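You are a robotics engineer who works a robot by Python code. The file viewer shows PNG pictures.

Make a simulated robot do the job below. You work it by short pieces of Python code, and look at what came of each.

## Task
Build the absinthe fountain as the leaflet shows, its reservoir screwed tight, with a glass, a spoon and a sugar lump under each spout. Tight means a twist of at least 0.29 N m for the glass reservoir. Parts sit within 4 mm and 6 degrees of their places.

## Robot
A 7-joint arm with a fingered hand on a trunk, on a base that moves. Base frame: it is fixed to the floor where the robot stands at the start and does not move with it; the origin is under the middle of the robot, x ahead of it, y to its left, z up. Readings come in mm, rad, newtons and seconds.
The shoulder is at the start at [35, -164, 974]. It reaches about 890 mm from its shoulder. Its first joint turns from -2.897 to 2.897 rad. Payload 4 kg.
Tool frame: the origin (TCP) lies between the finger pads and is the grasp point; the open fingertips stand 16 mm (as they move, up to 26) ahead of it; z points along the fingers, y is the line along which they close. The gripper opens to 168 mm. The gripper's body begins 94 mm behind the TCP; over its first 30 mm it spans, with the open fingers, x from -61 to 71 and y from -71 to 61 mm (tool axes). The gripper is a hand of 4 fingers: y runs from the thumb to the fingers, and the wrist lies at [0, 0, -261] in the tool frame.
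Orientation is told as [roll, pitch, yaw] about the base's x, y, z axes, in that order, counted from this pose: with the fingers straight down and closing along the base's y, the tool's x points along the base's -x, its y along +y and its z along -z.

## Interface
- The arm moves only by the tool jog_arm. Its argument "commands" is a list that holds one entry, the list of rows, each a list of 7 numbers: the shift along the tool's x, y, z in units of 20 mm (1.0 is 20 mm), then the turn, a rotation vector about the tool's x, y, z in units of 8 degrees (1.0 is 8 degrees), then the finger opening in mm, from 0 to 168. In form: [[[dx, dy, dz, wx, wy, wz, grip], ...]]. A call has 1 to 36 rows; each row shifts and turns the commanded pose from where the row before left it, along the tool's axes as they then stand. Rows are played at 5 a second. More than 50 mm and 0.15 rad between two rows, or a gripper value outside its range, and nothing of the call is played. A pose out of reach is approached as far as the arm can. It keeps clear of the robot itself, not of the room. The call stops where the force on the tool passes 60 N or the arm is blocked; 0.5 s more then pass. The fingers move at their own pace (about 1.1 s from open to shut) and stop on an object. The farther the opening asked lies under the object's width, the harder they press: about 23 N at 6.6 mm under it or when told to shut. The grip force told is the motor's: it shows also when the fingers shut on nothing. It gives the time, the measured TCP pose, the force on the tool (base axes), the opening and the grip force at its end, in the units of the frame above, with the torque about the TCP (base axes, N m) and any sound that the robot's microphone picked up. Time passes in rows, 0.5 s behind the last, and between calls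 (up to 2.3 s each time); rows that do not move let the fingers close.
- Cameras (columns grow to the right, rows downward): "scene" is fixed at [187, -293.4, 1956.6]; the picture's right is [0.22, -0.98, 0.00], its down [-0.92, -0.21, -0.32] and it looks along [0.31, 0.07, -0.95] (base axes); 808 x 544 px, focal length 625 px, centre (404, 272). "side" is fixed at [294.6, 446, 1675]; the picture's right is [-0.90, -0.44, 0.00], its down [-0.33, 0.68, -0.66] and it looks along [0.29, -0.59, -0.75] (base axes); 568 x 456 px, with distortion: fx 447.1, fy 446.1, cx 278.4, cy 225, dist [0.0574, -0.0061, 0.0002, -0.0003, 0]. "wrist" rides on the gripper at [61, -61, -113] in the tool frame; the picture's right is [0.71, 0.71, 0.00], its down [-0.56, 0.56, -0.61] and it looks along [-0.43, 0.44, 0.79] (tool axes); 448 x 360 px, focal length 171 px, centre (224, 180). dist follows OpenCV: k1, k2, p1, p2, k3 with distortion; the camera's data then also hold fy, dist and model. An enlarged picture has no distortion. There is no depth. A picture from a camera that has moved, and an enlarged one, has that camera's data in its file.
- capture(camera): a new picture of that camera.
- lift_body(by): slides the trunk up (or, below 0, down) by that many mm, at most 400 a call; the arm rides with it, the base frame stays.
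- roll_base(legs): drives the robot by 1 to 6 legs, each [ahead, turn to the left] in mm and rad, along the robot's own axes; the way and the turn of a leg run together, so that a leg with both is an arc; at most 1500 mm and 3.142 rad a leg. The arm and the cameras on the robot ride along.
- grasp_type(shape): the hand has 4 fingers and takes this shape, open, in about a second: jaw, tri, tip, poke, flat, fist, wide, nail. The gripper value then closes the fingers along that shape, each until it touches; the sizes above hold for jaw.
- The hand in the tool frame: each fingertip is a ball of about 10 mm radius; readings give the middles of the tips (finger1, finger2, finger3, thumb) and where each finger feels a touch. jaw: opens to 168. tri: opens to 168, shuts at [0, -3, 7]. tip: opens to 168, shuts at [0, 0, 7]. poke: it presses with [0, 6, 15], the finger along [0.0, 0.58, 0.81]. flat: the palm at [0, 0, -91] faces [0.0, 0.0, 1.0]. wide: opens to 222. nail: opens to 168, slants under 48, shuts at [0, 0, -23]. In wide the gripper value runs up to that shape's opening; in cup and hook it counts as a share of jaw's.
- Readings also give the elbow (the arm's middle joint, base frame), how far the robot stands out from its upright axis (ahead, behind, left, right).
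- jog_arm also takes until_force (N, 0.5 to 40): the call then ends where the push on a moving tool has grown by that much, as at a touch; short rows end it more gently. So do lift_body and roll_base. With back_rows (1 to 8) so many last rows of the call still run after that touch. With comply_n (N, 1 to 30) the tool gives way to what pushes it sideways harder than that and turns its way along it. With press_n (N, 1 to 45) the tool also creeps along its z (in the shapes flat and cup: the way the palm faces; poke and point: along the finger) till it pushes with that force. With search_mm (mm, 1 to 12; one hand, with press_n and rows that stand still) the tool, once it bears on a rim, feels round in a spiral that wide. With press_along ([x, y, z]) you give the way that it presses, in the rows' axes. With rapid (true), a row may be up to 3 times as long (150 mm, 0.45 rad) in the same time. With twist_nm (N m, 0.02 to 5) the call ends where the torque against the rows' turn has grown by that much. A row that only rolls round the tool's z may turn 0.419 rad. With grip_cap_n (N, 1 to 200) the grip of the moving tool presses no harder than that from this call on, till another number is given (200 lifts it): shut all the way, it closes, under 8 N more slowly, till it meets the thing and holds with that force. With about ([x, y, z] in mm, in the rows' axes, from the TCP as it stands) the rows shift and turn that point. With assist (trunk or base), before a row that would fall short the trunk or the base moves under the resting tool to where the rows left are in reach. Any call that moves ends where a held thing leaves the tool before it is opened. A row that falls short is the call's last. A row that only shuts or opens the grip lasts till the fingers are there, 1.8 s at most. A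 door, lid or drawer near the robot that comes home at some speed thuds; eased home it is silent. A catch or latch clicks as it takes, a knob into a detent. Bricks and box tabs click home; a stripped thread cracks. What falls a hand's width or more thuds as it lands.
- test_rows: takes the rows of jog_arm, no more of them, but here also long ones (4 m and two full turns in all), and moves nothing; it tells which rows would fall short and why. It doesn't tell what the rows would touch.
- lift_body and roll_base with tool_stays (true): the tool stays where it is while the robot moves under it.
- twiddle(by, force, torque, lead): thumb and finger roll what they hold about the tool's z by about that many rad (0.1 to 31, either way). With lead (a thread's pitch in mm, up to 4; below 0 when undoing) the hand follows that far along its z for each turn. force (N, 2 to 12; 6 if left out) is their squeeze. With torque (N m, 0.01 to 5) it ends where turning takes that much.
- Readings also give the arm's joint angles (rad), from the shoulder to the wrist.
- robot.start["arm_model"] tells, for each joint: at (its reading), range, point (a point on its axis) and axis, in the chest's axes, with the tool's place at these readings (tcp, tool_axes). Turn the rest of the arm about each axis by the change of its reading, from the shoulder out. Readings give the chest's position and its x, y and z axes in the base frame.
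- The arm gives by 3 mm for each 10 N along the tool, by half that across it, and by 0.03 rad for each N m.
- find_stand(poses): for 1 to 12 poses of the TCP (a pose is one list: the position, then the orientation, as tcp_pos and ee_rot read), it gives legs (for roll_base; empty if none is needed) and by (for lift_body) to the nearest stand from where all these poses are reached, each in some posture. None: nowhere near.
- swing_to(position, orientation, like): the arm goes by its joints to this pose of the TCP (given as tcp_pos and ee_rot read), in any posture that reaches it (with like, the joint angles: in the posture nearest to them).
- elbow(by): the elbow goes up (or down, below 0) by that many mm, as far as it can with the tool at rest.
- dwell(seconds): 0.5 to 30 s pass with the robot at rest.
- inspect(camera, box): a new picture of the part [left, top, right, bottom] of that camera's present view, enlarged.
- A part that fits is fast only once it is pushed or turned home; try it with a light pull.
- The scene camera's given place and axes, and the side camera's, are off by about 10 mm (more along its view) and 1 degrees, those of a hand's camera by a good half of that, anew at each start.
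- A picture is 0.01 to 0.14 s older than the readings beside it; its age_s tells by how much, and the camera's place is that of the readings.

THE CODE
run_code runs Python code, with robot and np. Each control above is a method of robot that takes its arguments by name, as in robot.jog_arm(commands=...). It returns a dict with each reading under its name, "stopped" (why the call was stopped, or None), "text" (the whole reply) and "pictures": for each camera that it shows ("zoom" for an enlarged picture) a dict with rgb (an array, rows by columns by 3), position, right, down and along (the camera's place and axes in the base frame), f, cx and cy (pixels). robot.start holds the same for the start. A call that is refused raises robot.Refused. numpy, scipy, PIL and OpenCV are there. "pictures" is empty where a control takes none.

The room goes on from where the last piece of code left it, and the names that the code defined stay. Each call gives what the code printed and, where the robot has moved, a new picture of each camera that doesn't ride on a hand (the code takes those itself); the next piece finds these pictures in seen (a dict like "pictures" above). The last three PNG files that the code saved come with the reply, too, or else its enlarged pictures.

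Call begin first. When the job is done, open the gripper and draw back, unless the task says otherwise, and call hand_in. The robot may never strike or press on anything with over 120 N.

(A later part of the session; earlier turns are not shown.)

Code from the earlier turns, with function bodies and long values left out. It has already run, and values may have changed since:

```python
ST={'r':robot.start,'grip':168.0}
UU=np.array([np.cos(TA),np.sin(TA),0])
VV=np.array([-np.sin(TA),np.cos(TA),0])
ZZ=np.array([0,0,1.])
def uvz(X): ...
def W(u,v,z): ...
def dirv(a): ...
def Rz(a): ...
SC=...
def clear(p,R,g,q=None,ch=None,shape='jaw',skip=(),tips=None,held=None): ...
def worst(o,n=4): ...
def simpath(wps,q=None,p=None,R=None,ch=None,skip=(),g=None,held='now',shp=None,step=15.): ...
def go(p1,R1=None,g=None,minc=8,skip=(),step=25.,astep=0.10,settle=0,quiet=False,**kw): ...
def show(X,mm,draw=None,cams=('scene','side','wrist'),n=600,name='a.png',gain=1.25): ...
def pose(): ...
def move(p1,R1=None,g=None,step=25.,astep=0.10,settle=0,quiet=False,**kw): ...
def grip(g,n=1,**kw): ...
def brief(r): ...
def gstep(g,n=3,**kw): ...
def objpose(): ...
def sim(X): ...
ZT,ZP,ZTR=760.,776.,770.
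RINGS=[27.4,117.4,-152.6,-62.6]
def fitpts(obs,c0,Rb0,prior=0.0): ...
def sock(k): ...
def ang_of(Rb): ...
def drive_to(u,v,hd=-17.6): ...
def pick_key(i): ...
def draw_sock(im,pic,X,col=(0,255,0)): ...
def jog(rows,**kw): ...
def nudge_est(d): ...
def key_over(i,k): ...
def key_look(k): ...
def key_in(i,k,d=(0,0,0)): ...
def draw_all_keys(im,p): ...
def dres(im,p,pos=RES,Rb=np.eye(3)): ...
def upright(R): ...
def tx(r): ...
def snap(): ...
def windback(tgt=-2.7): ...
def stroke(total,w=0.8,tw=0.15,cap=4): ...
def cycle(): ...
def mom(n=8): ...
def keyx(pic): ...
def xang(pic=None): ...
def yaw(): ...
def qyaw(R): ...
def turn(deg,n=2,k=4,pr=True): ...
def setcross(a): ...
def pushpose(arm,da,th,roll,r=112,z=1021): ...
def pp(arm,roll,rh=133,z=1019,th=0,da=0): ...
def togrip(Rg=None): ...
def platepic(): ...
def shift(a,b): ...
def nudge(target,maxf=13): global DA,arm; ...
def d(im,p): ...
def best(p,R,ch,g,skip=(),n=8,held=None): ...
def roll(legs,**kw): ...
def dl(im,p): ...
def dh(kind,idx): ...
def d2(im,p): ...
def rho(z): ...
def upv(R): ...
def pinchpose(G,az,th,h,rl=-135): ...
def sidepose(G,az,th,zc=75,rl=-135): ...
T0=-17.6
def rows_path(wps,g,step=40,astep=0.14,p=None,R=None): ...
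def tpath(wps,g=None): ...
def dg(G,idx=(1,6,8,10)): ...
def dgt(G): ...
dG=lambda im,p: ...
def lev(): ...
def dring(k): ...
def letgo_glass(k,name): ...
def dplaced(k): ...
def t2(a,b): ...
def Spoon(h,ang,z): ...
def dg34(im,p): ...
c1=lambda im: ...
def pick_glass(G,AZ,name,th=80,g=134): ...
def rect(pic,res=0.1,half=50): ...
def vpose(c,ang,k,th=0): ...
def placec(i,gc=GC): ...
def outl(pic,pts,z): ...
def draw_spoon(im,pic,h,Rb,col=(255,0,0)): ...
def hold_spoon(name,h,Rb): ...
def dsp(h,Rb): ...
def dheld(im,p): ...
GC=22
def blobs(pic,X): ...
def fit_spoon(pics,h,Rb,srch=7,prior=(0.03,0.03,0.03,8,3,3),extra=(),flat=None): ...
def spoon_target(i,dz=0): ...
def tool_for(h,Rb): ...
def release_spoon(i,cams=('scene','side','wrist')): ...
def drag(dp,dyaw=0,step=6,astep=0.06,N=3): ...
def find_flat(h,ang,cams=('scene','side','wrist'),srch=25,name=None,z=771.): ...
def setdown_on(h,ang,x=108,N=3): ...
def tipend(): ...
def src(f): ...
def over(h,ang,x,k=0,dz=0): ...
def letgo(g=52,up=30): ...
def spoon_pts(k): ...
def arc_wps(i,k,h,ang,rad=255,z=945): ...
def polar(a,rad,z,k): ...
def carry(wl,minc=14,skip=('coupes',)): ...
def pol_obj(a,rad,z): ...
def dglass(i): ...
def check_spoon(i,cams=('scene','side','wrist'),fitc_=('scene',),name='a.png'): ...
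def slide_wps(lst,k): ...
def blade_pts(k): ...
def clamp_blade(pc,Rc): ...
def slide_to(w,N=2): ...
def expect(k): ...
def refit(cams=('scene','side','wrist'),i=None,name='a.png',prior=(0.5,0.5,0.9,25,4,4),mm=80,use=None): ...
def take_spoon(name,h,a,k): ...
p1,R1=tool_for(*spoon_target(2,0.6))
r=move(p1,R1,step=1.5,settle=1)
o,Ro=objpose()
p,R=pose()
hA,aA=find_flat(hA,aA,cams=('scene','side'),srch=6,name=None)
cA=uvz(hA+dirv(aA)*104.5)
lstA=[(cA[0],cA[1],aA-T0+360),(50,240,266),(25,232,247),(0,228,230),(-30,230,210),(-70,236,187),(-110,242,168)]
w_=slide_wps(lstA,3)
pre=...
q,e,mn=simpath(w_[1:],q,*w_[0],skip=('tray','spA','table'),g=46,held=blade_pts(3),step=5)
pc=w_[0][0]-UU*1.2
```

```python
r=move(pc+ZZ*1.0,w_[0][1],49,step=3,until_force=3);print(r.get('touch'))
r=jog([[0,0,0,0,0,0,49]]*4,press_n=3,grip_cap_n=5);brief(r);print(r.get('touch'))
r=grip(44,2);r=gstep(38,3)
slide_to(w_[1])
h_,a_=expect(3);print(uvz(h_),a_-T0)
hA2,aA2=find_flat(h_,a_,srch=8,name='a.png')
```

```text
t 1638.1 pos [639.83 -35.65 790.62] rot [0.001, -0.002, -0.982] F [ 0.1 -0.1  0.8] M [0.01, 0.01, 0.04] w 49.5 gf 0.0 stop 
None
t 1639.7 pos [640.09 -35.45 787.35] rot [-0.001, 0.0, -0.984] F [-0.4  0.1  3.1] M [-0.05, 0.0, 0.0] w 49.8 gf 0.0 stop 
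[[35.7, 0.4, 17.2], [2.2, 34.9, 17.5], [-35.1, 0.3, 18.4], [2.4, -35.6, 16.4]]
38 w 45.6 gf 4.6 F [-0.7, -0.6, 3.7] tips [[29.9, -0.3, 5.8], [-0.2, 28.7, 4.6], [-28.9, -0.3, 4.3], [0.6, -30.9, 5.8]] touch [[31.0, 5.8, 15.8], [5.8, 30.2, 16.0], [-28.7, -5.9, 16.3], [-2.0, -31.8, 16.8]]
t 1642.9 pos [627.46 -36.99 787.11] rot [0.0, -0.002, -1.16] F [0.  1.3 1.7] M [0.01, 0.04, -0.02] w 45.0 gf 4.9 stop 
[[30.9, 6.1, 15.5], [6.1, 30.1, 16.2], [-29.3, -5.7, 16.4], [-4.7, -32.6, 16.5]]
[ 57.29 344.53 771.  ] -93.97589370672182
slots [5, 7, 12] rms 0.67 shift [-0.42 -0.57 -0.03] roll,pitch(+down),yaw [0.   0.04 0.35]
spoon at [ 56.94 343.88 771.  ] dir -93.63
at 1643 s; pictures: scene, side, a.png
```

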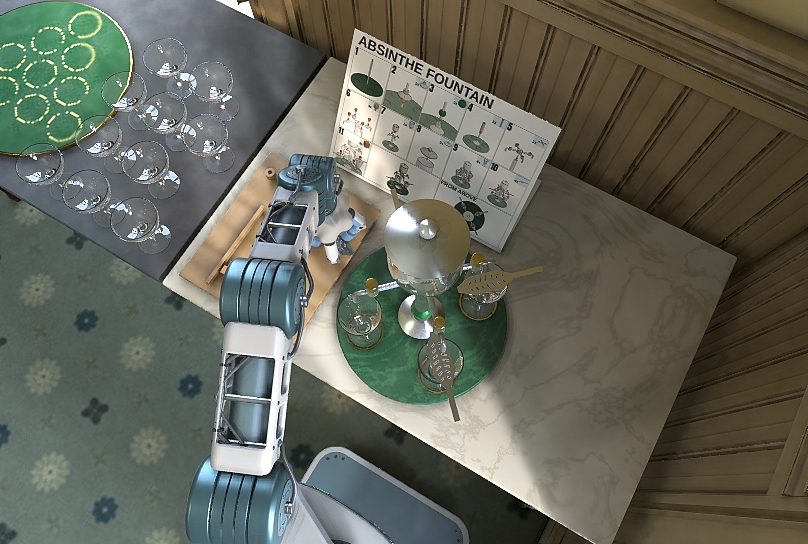

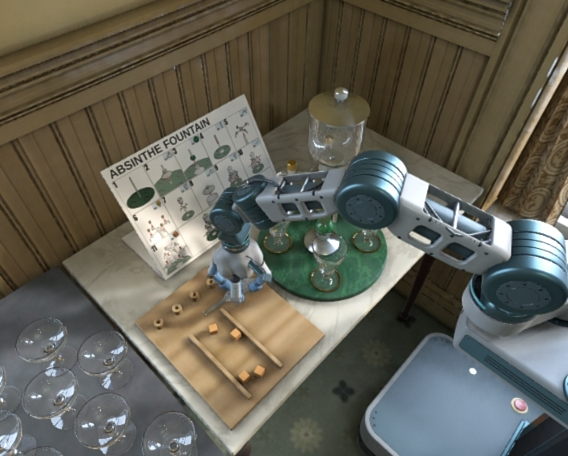

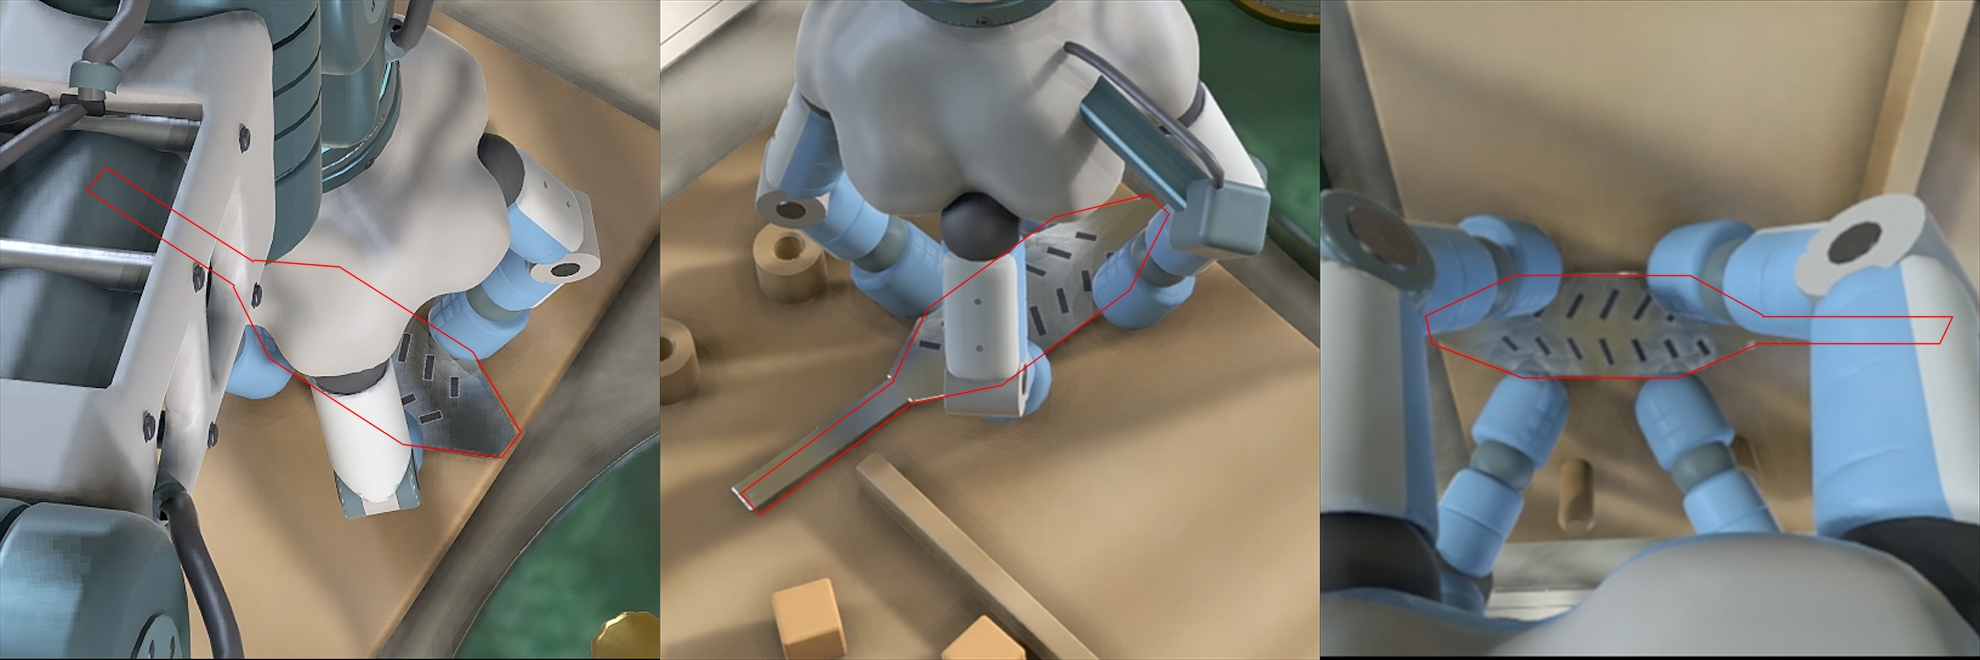

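```python
for x_ in w_[2:5]:
    q,e,mn=simpath([x_],skip=('tray','spA','table'),g=46,held=blade_pts(3),step=5);assert worst(mn,1)[0][0]>5,worst(mn,2)
    slide_to(x_)
h_,a_=expect(3);hA2,aA2=find_flat(h_,a_,srch=8,name='b.png');assert np.linalg.norm(hA2-h_)<5
for x_ in w_[5:]: slide_to(x_)
h_,a_=expect(3);letgo()
hA2,aA2=find_flat(h_,a_,srch=8,name=None);SC['spA']=Spoon(hA2,aA2,770)
cA=uvz(hA2+dirv(aA2)*104.5);print(cA)
lstB=[(cA[0],cA[1],aA2-T0),(-122,247,163),(-133,251,140),(-133,251,100),(-133,251,60),(-133,250,25),(-134.5,248,6)]
w_=slide_wps(lstB,2)
go(w_[0][0]+ZZ*30,w_[0][1],52,quiet=True,astep=0.14);go(w_[0][0]+ZZ*12,w_[0][1],52,minc=2,skip=('tray','spA'),step=12)
q,e,mn=simpath(w_,skip=('tray','spA','table'),g=46,held=blade_pts(2));print('  ',q.round(2),round(e,2),worst(mn,4));print(tpath(w_))
ps=show(w_[0][0]-ZZ*10,70,dsp(hA2,Rz(aA2)),n=660)
```

```text
t 1644.7 pos [600.92 -37.39 787.05] rot [0.004, -0.004, -1.495] F [-0.2  0.   1.1] M [-0.03, 0.0, 0.02] w 45.0 gf 5.1 stop 
[[31.3, 6.2, 15.1], [5.4, 30.2, 16.0], [-29.3, -6.3, 16.1], [-3.5, -31.4, 16.5]]
t 1646.6 pos [576.17 -33.94 787.19] rot [-0.003, 0.003, -1.792] F [-0.2 -0.7  4.6] M [-0.02, 0.11, 0.0] w 45.0 gf 4.6 stop 
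[[30.6, 6.1, 15.2], [6.5, 29.1, 16.2], [-30.7, -6.4, 16.0], [-3.0, -32.4, 16.2]]
t 1648.5 pos [548.38 -22.47 787.26] rot [-0.003, 0.002, -2.139] F [0.5 1.1 3.5] M [0.05, 0.09, -0.03] w 45.1 gf 5.2 stop 
[[31.1, 5.6, 15.9], [6.6, 29.6, 15.7], [-29.8, -5.8, 16.2], [-3.8, -31.8, 16.7]]
slots [5, 7, 11] rms 0.59 shift [-0.1  -0.21  0.03] roll,pitch(+down),yaw [-0.03 -0.57 -0.49]
spoon at [ 60.81 282.11 771.  ] dir -150.47
t 1651.2 pos [511.37  -4.82 787.45] rot [0.002, -0.001, -2.538] F [0.5 0.1 0.8] M [0.03, 0.05, -0.01] w 45.1 gf 4.8 stop 
[[30.5, 5.8, 15.8], [6.3, 30.2, 16.8], [-30.5, -5.7, 16.4], [-4.6, -32.2, 17.9]]
t 1653.8 pos [475.47  13.15 787.52] rot [-0.007, 0.004, -2.874] F [0.1 0.1 0.8] M [0.0, 0.01, -0.04] w 45.1 gf 4.7 stop 
[[31.3, 6.2, 15.8], [6.0, 30.5, 15.8], [-29.7, -6.1, 15.2], [-4.6, -32.9, 16.9]]
slots [5, 5, 9] rms 0.41 shift [-1.49 -1.34  0.08] roll,pitch(+down),yaw [ 0.   -0.9  -1.98]
spoon at [ -8.96 217.93 771.  ] dir 166.02
[-110.36  243.18  771.  ]
t 1659.4 pos [475.19  14.61 800.82] rot [0.001, 0.001, -1.338] F [-1.8 -0.1  0.4] M [-0.01, -0.03, 0.02] w 52.7 gf 0.0 stop 
    q [-1.51, 1.02, 0.76, 1.75, 0.0, 0.62, -0.04] clear [(23.9, 'table', 'tip0'), (27.0, 'rail2', 'tip0'), (53.4, 'plate', 'tip2')]
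   [-1.71  1.21  0.82  1.69 -0.    0.63  2.75] 0.0 [(6.6, 'rail2', 'held'), (11.5, 'plate', 'held'), (39.0, 'cu3', 'held'), (40.2, 'gL', 'held')]
('every row is in reach', 10)
at 1659 s; pictures: scene, side, b.png, a.png
```

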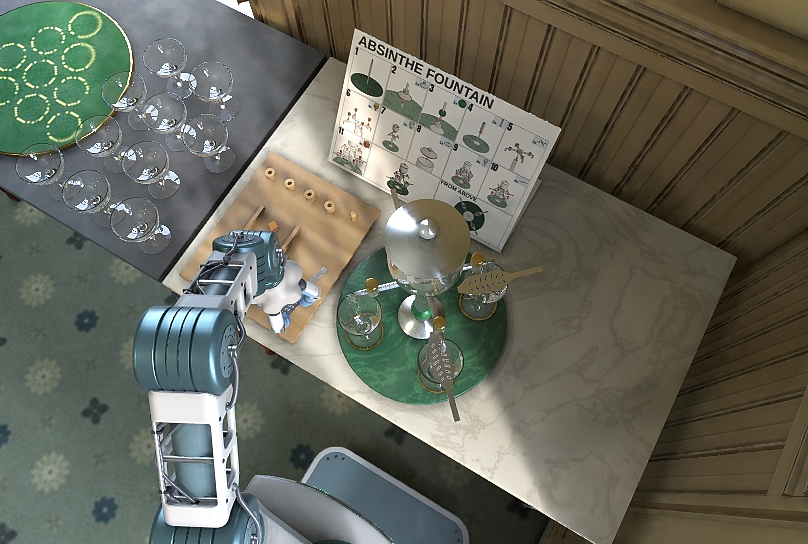

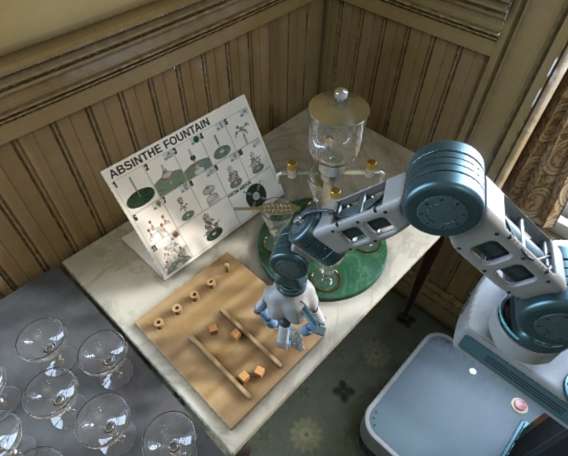

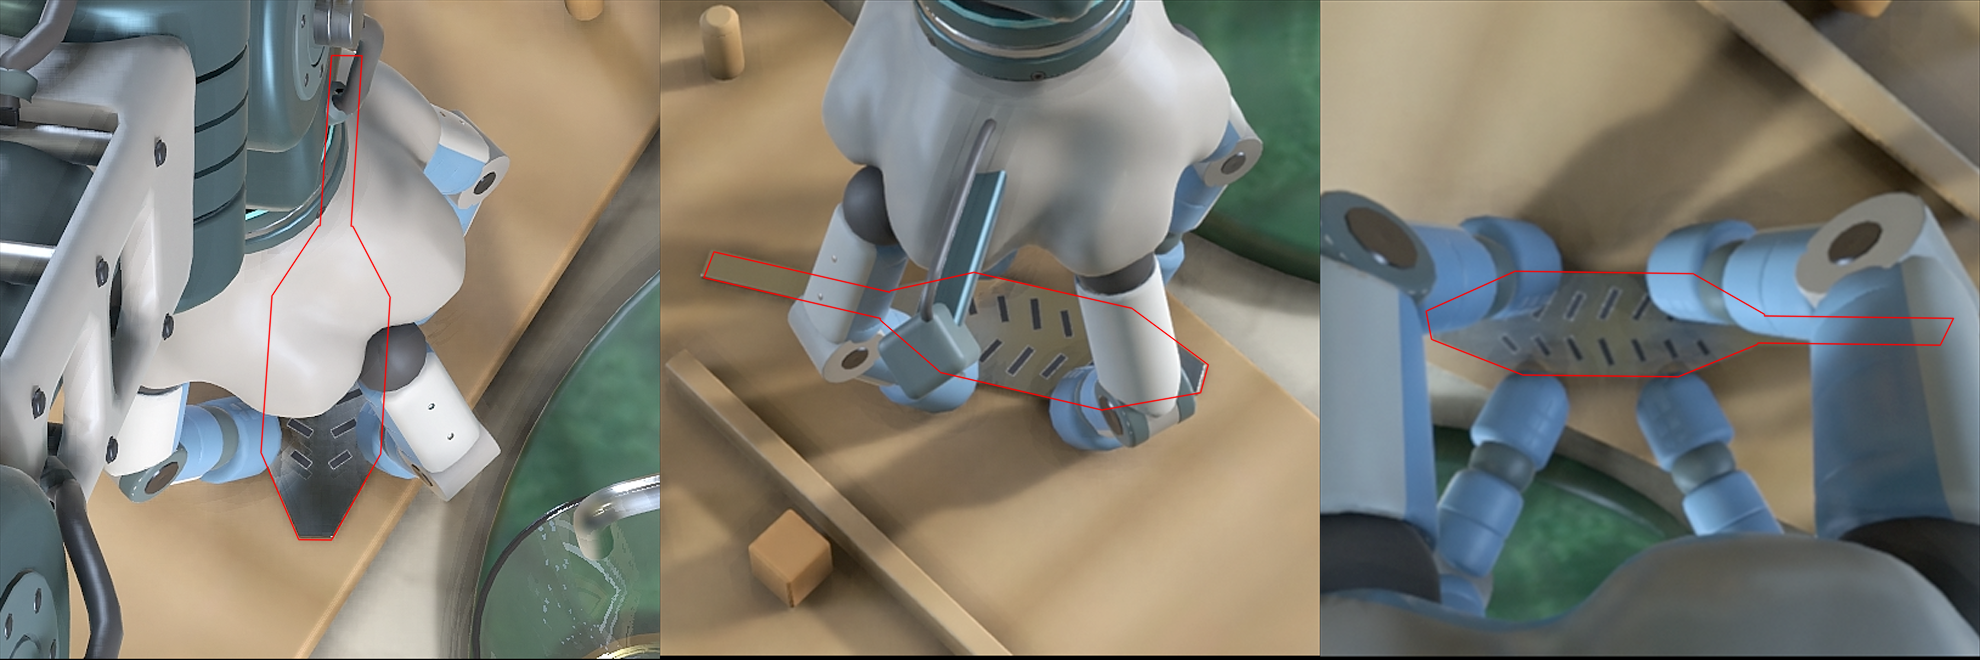

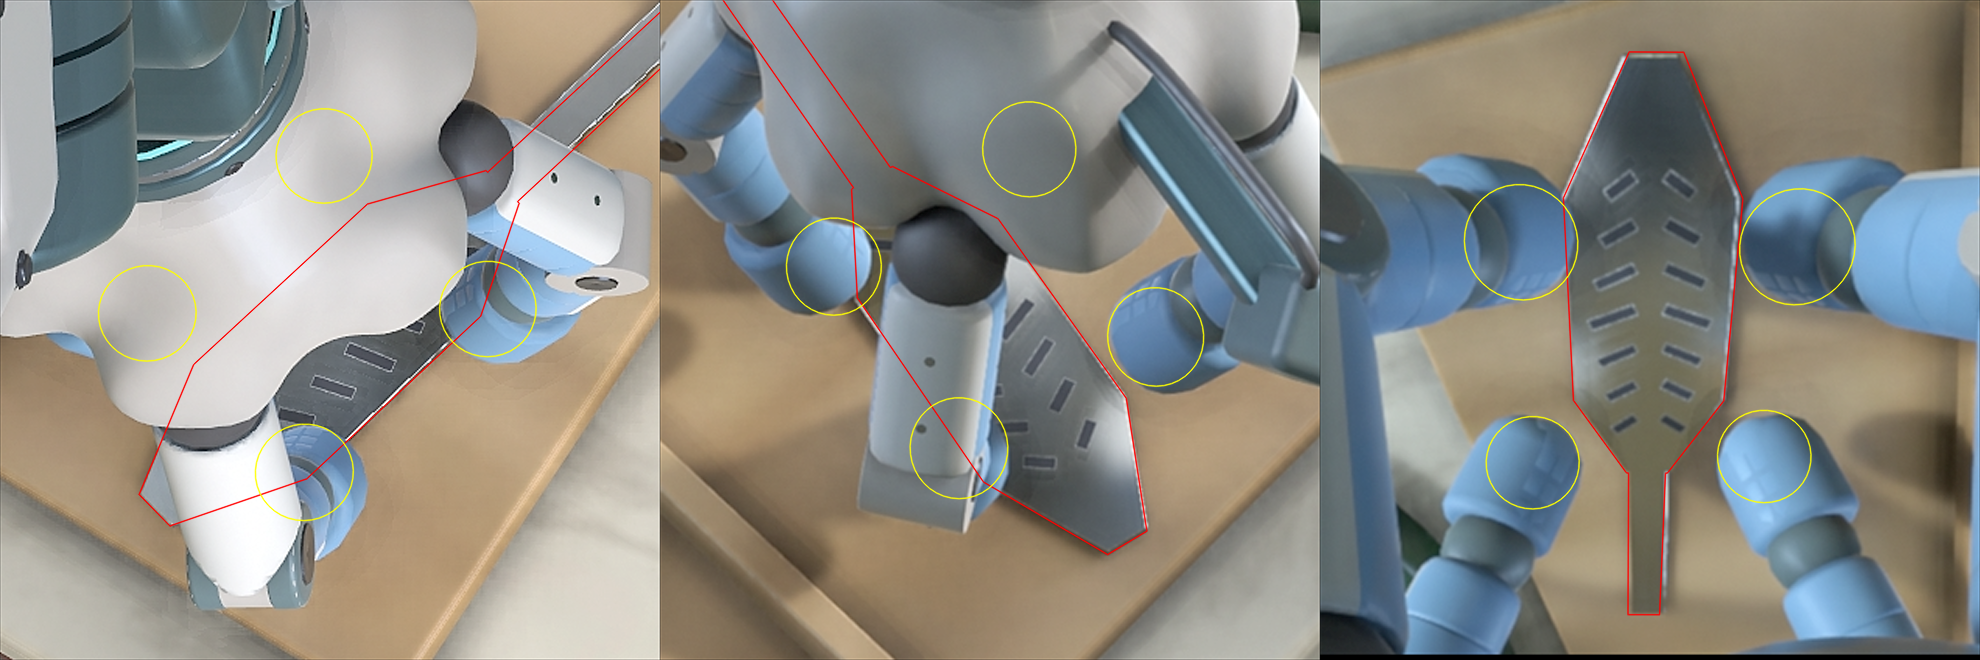

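```python
clamp_blade(*w_[0])
for x_ in w_[1:4]: slide_to(x_)
h_,a_=expect(2);hA3,aA3=find_flat(h_,a_,cams=('wrist',),srch=6,name=None);assert np.linalg.norm(hA3-h_)<5
for x_ in w_[4:]: slide_to(x_)
h_,a_=expect(2);letgo()
hA3,aA3=find_flat(h_,a_,srch=8,name=None);SC['spA']=Spoon(hA3,aA3,770)
gB=np.r_[hA3[:2],771]+dirv(aA3)*GC
p,R=pose();go(p+ZZ*50-UU*40,R,40,quiet=True,skip=('spA',))
go(*vpose(gB+ZZ*80,aA3,1),g=28,quiet=True,astep=0.14);go(*vpose(gB+ZZ*50,aA3,0),g=28,quiet=True,astep=0.14)
p0,R0_=vpose(gB,aA3,0);go(p0+ZZ*18,R0_,26,skip=('spA',))
hA3,aA3=find_flat(hA3,aA3,srch=5,name=None)
wpsL=[vpose(gB+ZZ*40,aA3,0),vpose(np.r_[gB[:2],945]-UU*15,aA3,0),polar(135,255,945,0),vpose(placec(1)+ZZ*20,RINGS[1]+180,0),vpose(placec(1),RINGS[1]+180,0)]
q,e,mn=simpath(wpsL,skip=('spA','tray','table','gL'),g=22,held=spoon_pts(0));print(q.round(2),round(e,2),worst(mn,4),tpath(wpsL))
ps=show(p0,70,dsp(hA3,Rz(aA3)),n=660)
```

```text
t 1662.4 pos [475.47  14.31 789.6 ] rot [-0.001, 0.001, -1.34] F [-1.1  0.4  3.3] M [0.0, 0.11, 0.0] w 52.6 gf 0.0 stop 
38 w 48.0 gf 4.6 F [-0.3, -0.9, 2.7] tips [[29.0, -0.3, 4.1], [-0.2, 28.8, 5.1], [-30.0, -0.2, 4.4], [0.1, -30.7, 5.5]] touch [[28.3, -6.5, 15.8], [-5.9, 30.2, 15.8], [-32.0, 5.4, 15.0], [4.2, -31.4, 16.5]]
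t 1667.5 pos [465.62  21.4  788.47] rot [0.002, 0.002, -1.386] F [ 1.3 -0.2  3. ] M [-0.02, 0.0, 0.01] w 48.0 gf 4.9 stop 
[[29.8, -6.0, 16.0], [-5.8, 29.5, 15.6], [-30.5, 6.0, 16.7], [4.1, -32.0, 16.1]]
t 1669.2 pos [456.15  28.8  787.84] rot [0.002, -0.002, -1.786] F [-0.3 -1.   3.9] M [0.05, 0.05, 0.02] w 48.0 gf 4.6 stop 
[[30.2, -6.2, 16.2], [-6.3, 29.3, 16.1], [-31.0, 5.9, 16.4], [4.2, -32.1, 16.1]]
t 1672.0 pos [456.03  29.03 787.28] rot [-0.002, 0.001, -2.489] F [0.1 0.1 1.1] M [0.0, 0.0, -0.01] w 48.0 gf 4.7 stop 
[[29.6, -6.1, 16.4], [-6.6, 29.8, 15.9], [-30.8, 5.9, 16.1], [5.0, -32.2, 15.9]]
slots [14] rms 0.15 shift [ 0.75  0.15 -0.01] roll,pitch(+down),yaw [ 0.02 -0.    1.06]
spoon at [-114.06  148.93  771.  ] dir 101.08
t 1674.7 pos [455.9   29.01 786.9 ] rot [-0.003, -0.002, 3.096] F [ 0.  -0.2  3.4] M [0.02, 0.03, 0.06] w 48.0 gf 4.9 stop 
[[29.5, -5.9, 15.3], [-5.7, 29.2, 16.3], [-30.2, 6.5, 15.4], [3.7, -31.7, 15.6]]
t 1677.3 pos [455.95  27.75 786.79] rot [-0.004, -0.003, 2.486] F [0.6 0.5 3.4] M [-0.01, 0.02, 0.03] w 48.0 gf 4.7 stop 
[[29.9, -6.3, 16.6], [-4.1, 30.0, 16.3], [-30.6, 5.6, 16.9], [4.5, -32.3, 16.0]]
t 1678.8 pos [454.17  26.2  786.38] rot [-0.005, 0.0, 2.154] F [-0.7 -1.1  3.1] M [-0.03, 0.04, 0.07] w 48.0 gf 5.0 stop 
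[[30.5, -6.1, 16.4], [-3.5, 30.0, 16.4], [-29.7, 5.6, 16.2], [3.6, -31.8, 16.3]]
slots [0, 7, 14] rms 0.38 shift [ 1.61 -0.7   0.02] roll,pitch(+down),yaw [ 0.01 -0.44  1.12]
spoon at [-236.37  236.57  771.  ] dir 7.13
t 1688.7 pos [374.29  41.6  796.21] rot [-0.001, 0.008, -0.974] F [-1.3  0.3  0.5] M [0.0, -0.02, -0.04] w 26.4 gf 0.1 stop 
    q [-1.56, 0.94, 0.58, 2.16, -0.01, 0.41, -0.29] clear [(18.3, 'table', 'tip2'), (21.8, 'tray', 'tip2'), (51.3, 'rail2', 'dist1')]
slots [10, 8, 14] rms 0.52 shift [ 0.17  1.16 -0.13] roll,pitch(+down),yaw [-0.02  0.32 -0.33]
spoon at [-236.57  237.85  771.  ] dir 6.8
[-1.43  1.16  0.25  2.11 -0.    0.78  0.27] 0.0 [(29.6, 'cross', 'palm'), (43.9, 'rail2', 'held'), (46.7, 'tube', 'held'), (54.0, 'key1', 'palm')] ('every row is in reach', 7)
at 1689 s; pictures: scene, side, a.png
```

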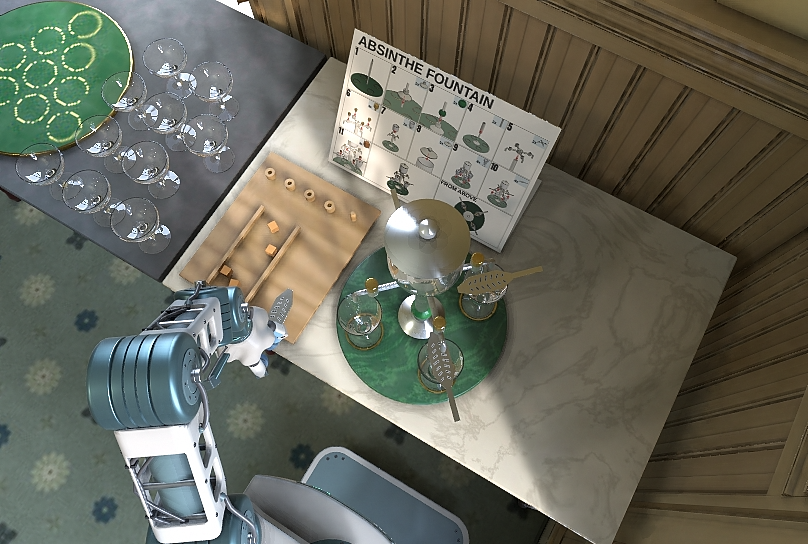

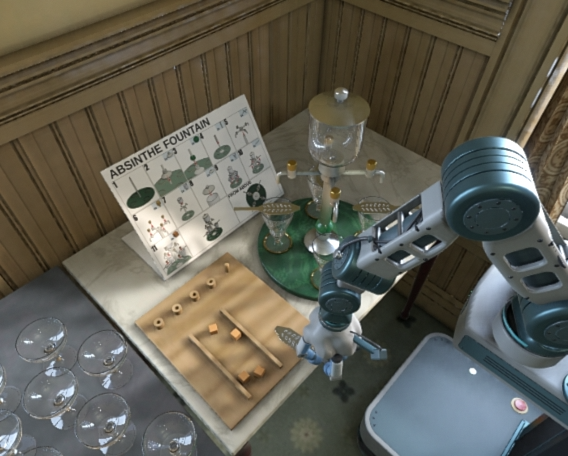

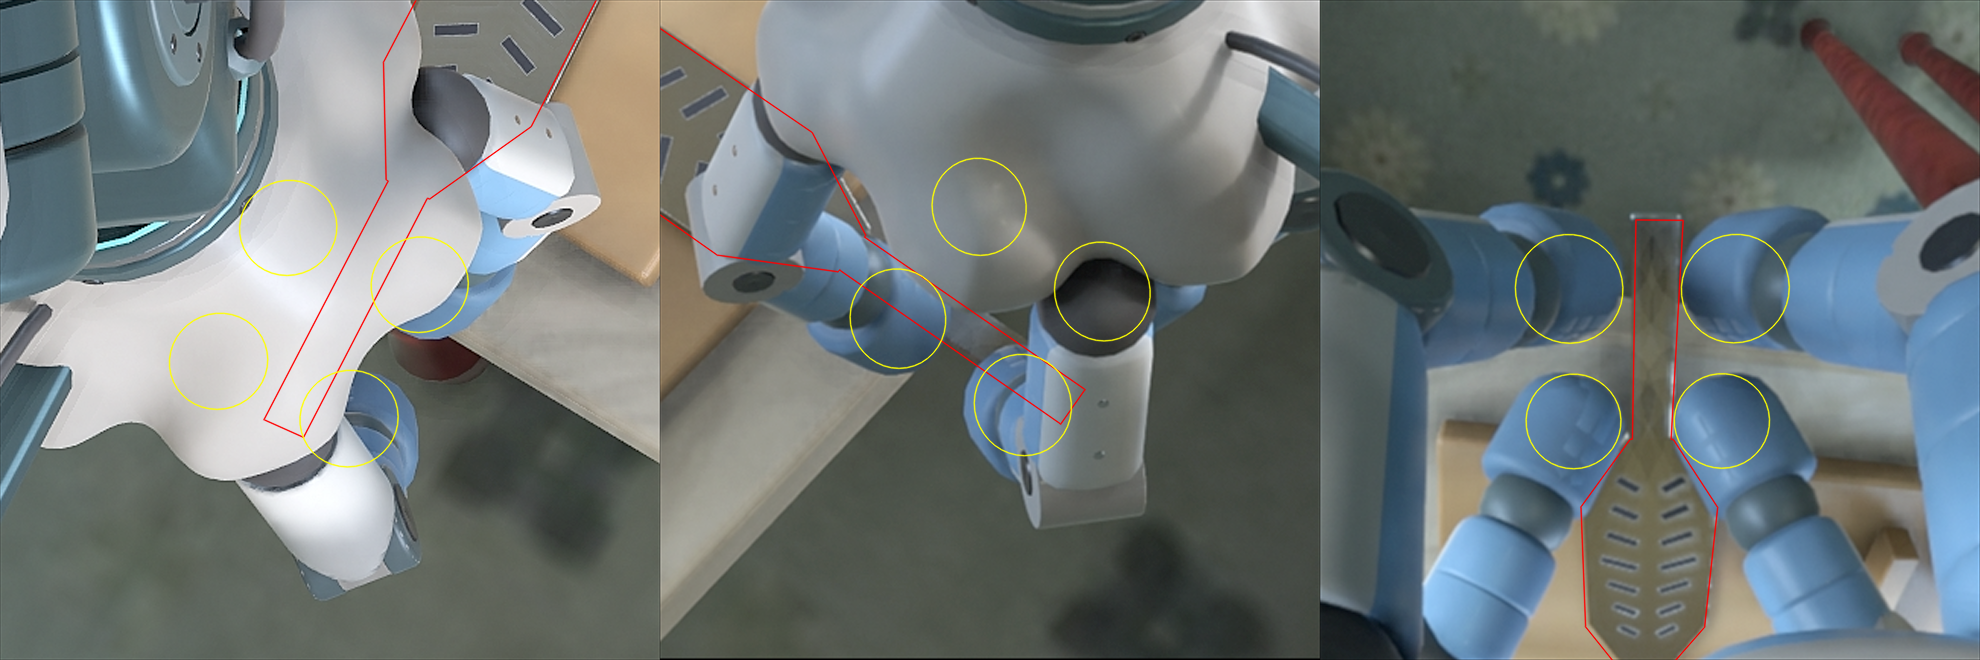

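```python
take_spoon('spA',hA3-VV*0.5,aA3,0)
PP=refit(name=None)
carry(wpsL[1:3],minc=14)
PP=refit(name=None)
go(*tool_for(*spoon_target(1,18)),minc=10,step=12)
PP=refit(i=1)
```

```text
t 1690.5 pos [375.1   42.88 778.  ] rot [-0.004, -0.002, -0.975] F [ 0.6  0.7 -0.4] M [0.03, 0.01, 0.01] w 23.0 gf 0.1 stop 
None
0 w 22.3 gf 7.0 F [-0.9, -0.4, -1.0] tips [[16.8, -0.4, 5.3], [-0.3, 16.6, 5.1], [-17.8, 0.4, 6.1], [0.3, -18.4, 5.2]] touch [[12.5, -5.0, 5.8], [-4.7, 11.5, 5.3], [-13.1, 5.4, 6.1], [5.1, -14.0, 4.9]]
t 1693.6 pos [374.98  42.96 803.05] rot [-0.004, 0.0, -0.975] F [ 0.8  0.  -0.3] M [-0.01, 0.04, -0.02] w 22.3 gf 6.9 stop 
[[12.0, -4.7, 5.3], [-4.7, 11.8, 6.0], [-13.6, 5.2, 5.2], [4.1, -13.2, 4.7]]
slots [11, 9, 14] rms 0.19 shift [-0.59 -0.09 -0.24] roll,pitch(+down),yaw [0.03 2.34 0.46]
  tip up, left up (deg) [-2.39 -0.01] w 22.3
[-229.  238.  952.] [-1.59  0.96  0.11  2.13  0.    0.9  -0.27] [(122.2, 'gL', 'held'), (142.7, 'cross', 'knuckle2')] 22.3
[-180.  181.  951.] [-1.51  1.09  0.12  2.12 -0.    0.9   0.42] [(32.1, 'gL', 'held'), (52.2, 'cross', 'held')] 22.3
slots [14, 0, 14] rms 0.36 shift [ 0.53 -0.35 -0.2 ] roll,pitch(+down),yaw [-0.13  1.89  0.01]
  tip up, left up (deg) [-4.23 -0.09] w 22.3
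t 1699.0 pos [415.47 -75.38 931.73] rot [0.056, -0.048, -1.885] F [ 0.   0.3 -0.5] M [0.02, 0.01, -0.01] w 22.3 gf 6.8 stop 
    q [-1.44, 1.09, 0.18, 2.14, 0.09, 0.79, 0.28] clear [(17.9, 'gL', 'held'), (42.9, 'cross', 'palm'), (48.7, 'tube', 'held')]
slots [14, 0, 14] rms 0.20 shift [-0.13  0.01 -0.17] roll,pitch(+down),yaw [-0.11  0.18 -0.07]
  tip up, left up (deg) [-0.18 -0.03] w 22.3
  blade centre off (along,left,up) [ 0.03 -0.72 17.96] angles [-0.03  0.18 -0.  ]
at 1699 s; pictures: scene, side, a.png
```

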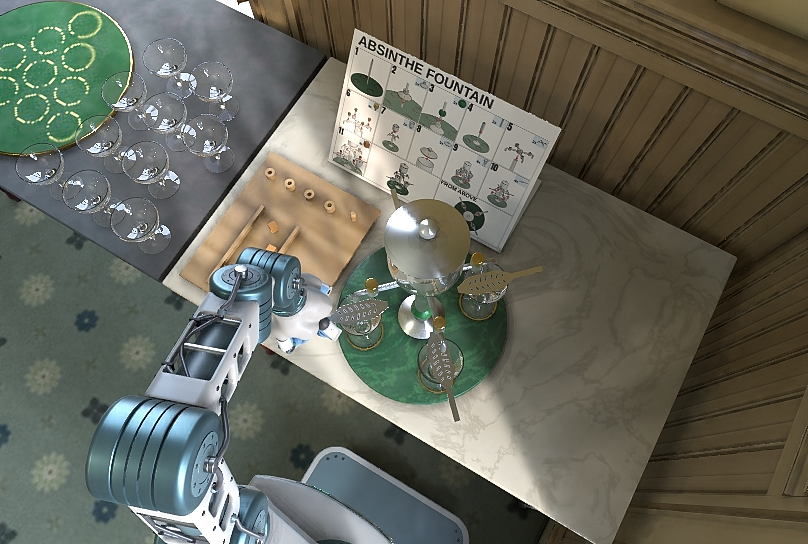

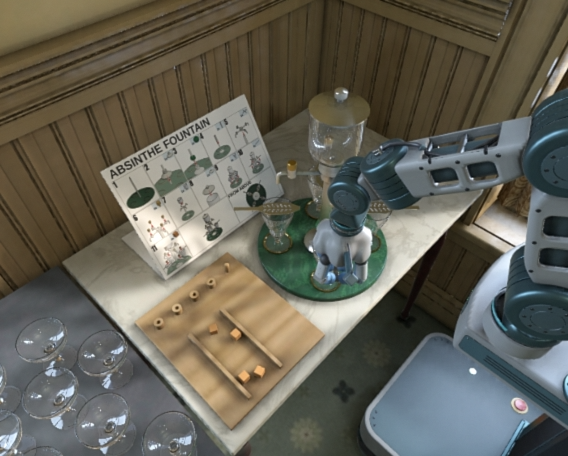

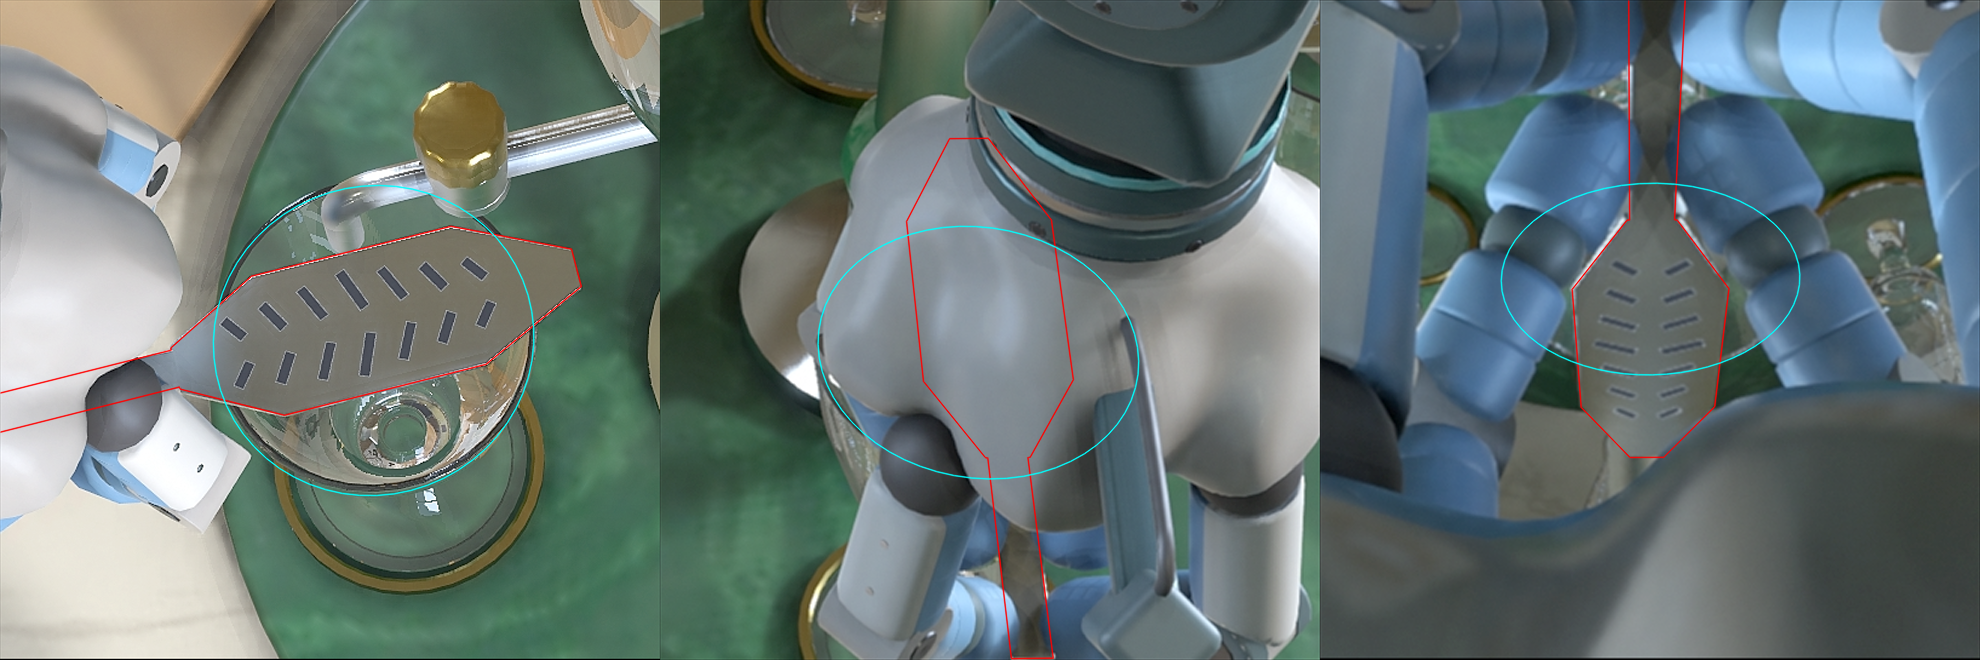

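```python
go(*tool_for(*spoon_target(1,4.5)),minc=2,step=5,quiet=True)
PP=refit(i=1,name=None,use=('scene','wrist'))
hT,RT=spoon_target(1,0.6)
p1,R1=tool_for(hT+RT[:,1]*0.5-RT[:,0]*0.3,RT);assert np.linalg.norm(p1-pose()[0])<8
r=move(p1,R1,step=1.5,settle=1);print(r.get('touch'))
o,Ro=objpose();grip(32,3);ST['held']=None
p,R=pose();move(p+ZZ*28-Ro[:,0]*4,R,32,step=6,quiet=True)
SC['sp1']=Spoon(spoon_target(1)[0],RINGS[1]+180,ZP+130)
go(*polar(138,250,965,0),g=32,quiet=True);go(W(-320,150,985),pose()[1],g=32,quiet=True);go(W(-330,60,985),Rz(30)@pose()[1],g=32,quiet=True)
check_spoon(1,cams=('scene','side'),fitc_=('scene','side'))
ps=show(W(-60,360,780),110,None,cams=('scene','side'),n=900,name='b.png')
```

```text
slots [14, 14] rms 0.25 shift [-0.06  0.23 -0.  ] roll,pitch(+down),yaw [-0.1   0.06  0.03]
  tip up, left up (deg) [-0.06 -0.1 ] w 22.3
  blade centre off (along,left,up) [-0.42  0.15  4.55] angles [-0.1   0.06  0.03]
t 1701.7 pos [416.48 -74.63 914.44] rot [0.056, -0.048, -1.885] F [-0.4  0.  -0.2] M [0.02, -0.03, -0.01] w 22.3 gf 6.7 stop 
[[11.5, -4.7, 5.4], [-4.4, 12.2, 7.9], [-12.7, 4.9, 6.3], [5.2, -13.0, 4.6]]
slots [14, 14] rms 0.12 shift [-0.1   1.05  0.01] roll,pitch(+down),yaw [-0.02  0.01 -0.25]
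blade centre off (along,left,up) [-0.98  0.04 -0.  ] angles [-0.02  0.01 -0.25]
at 1712 s; pictures: scene, side, a.png, b.png
```

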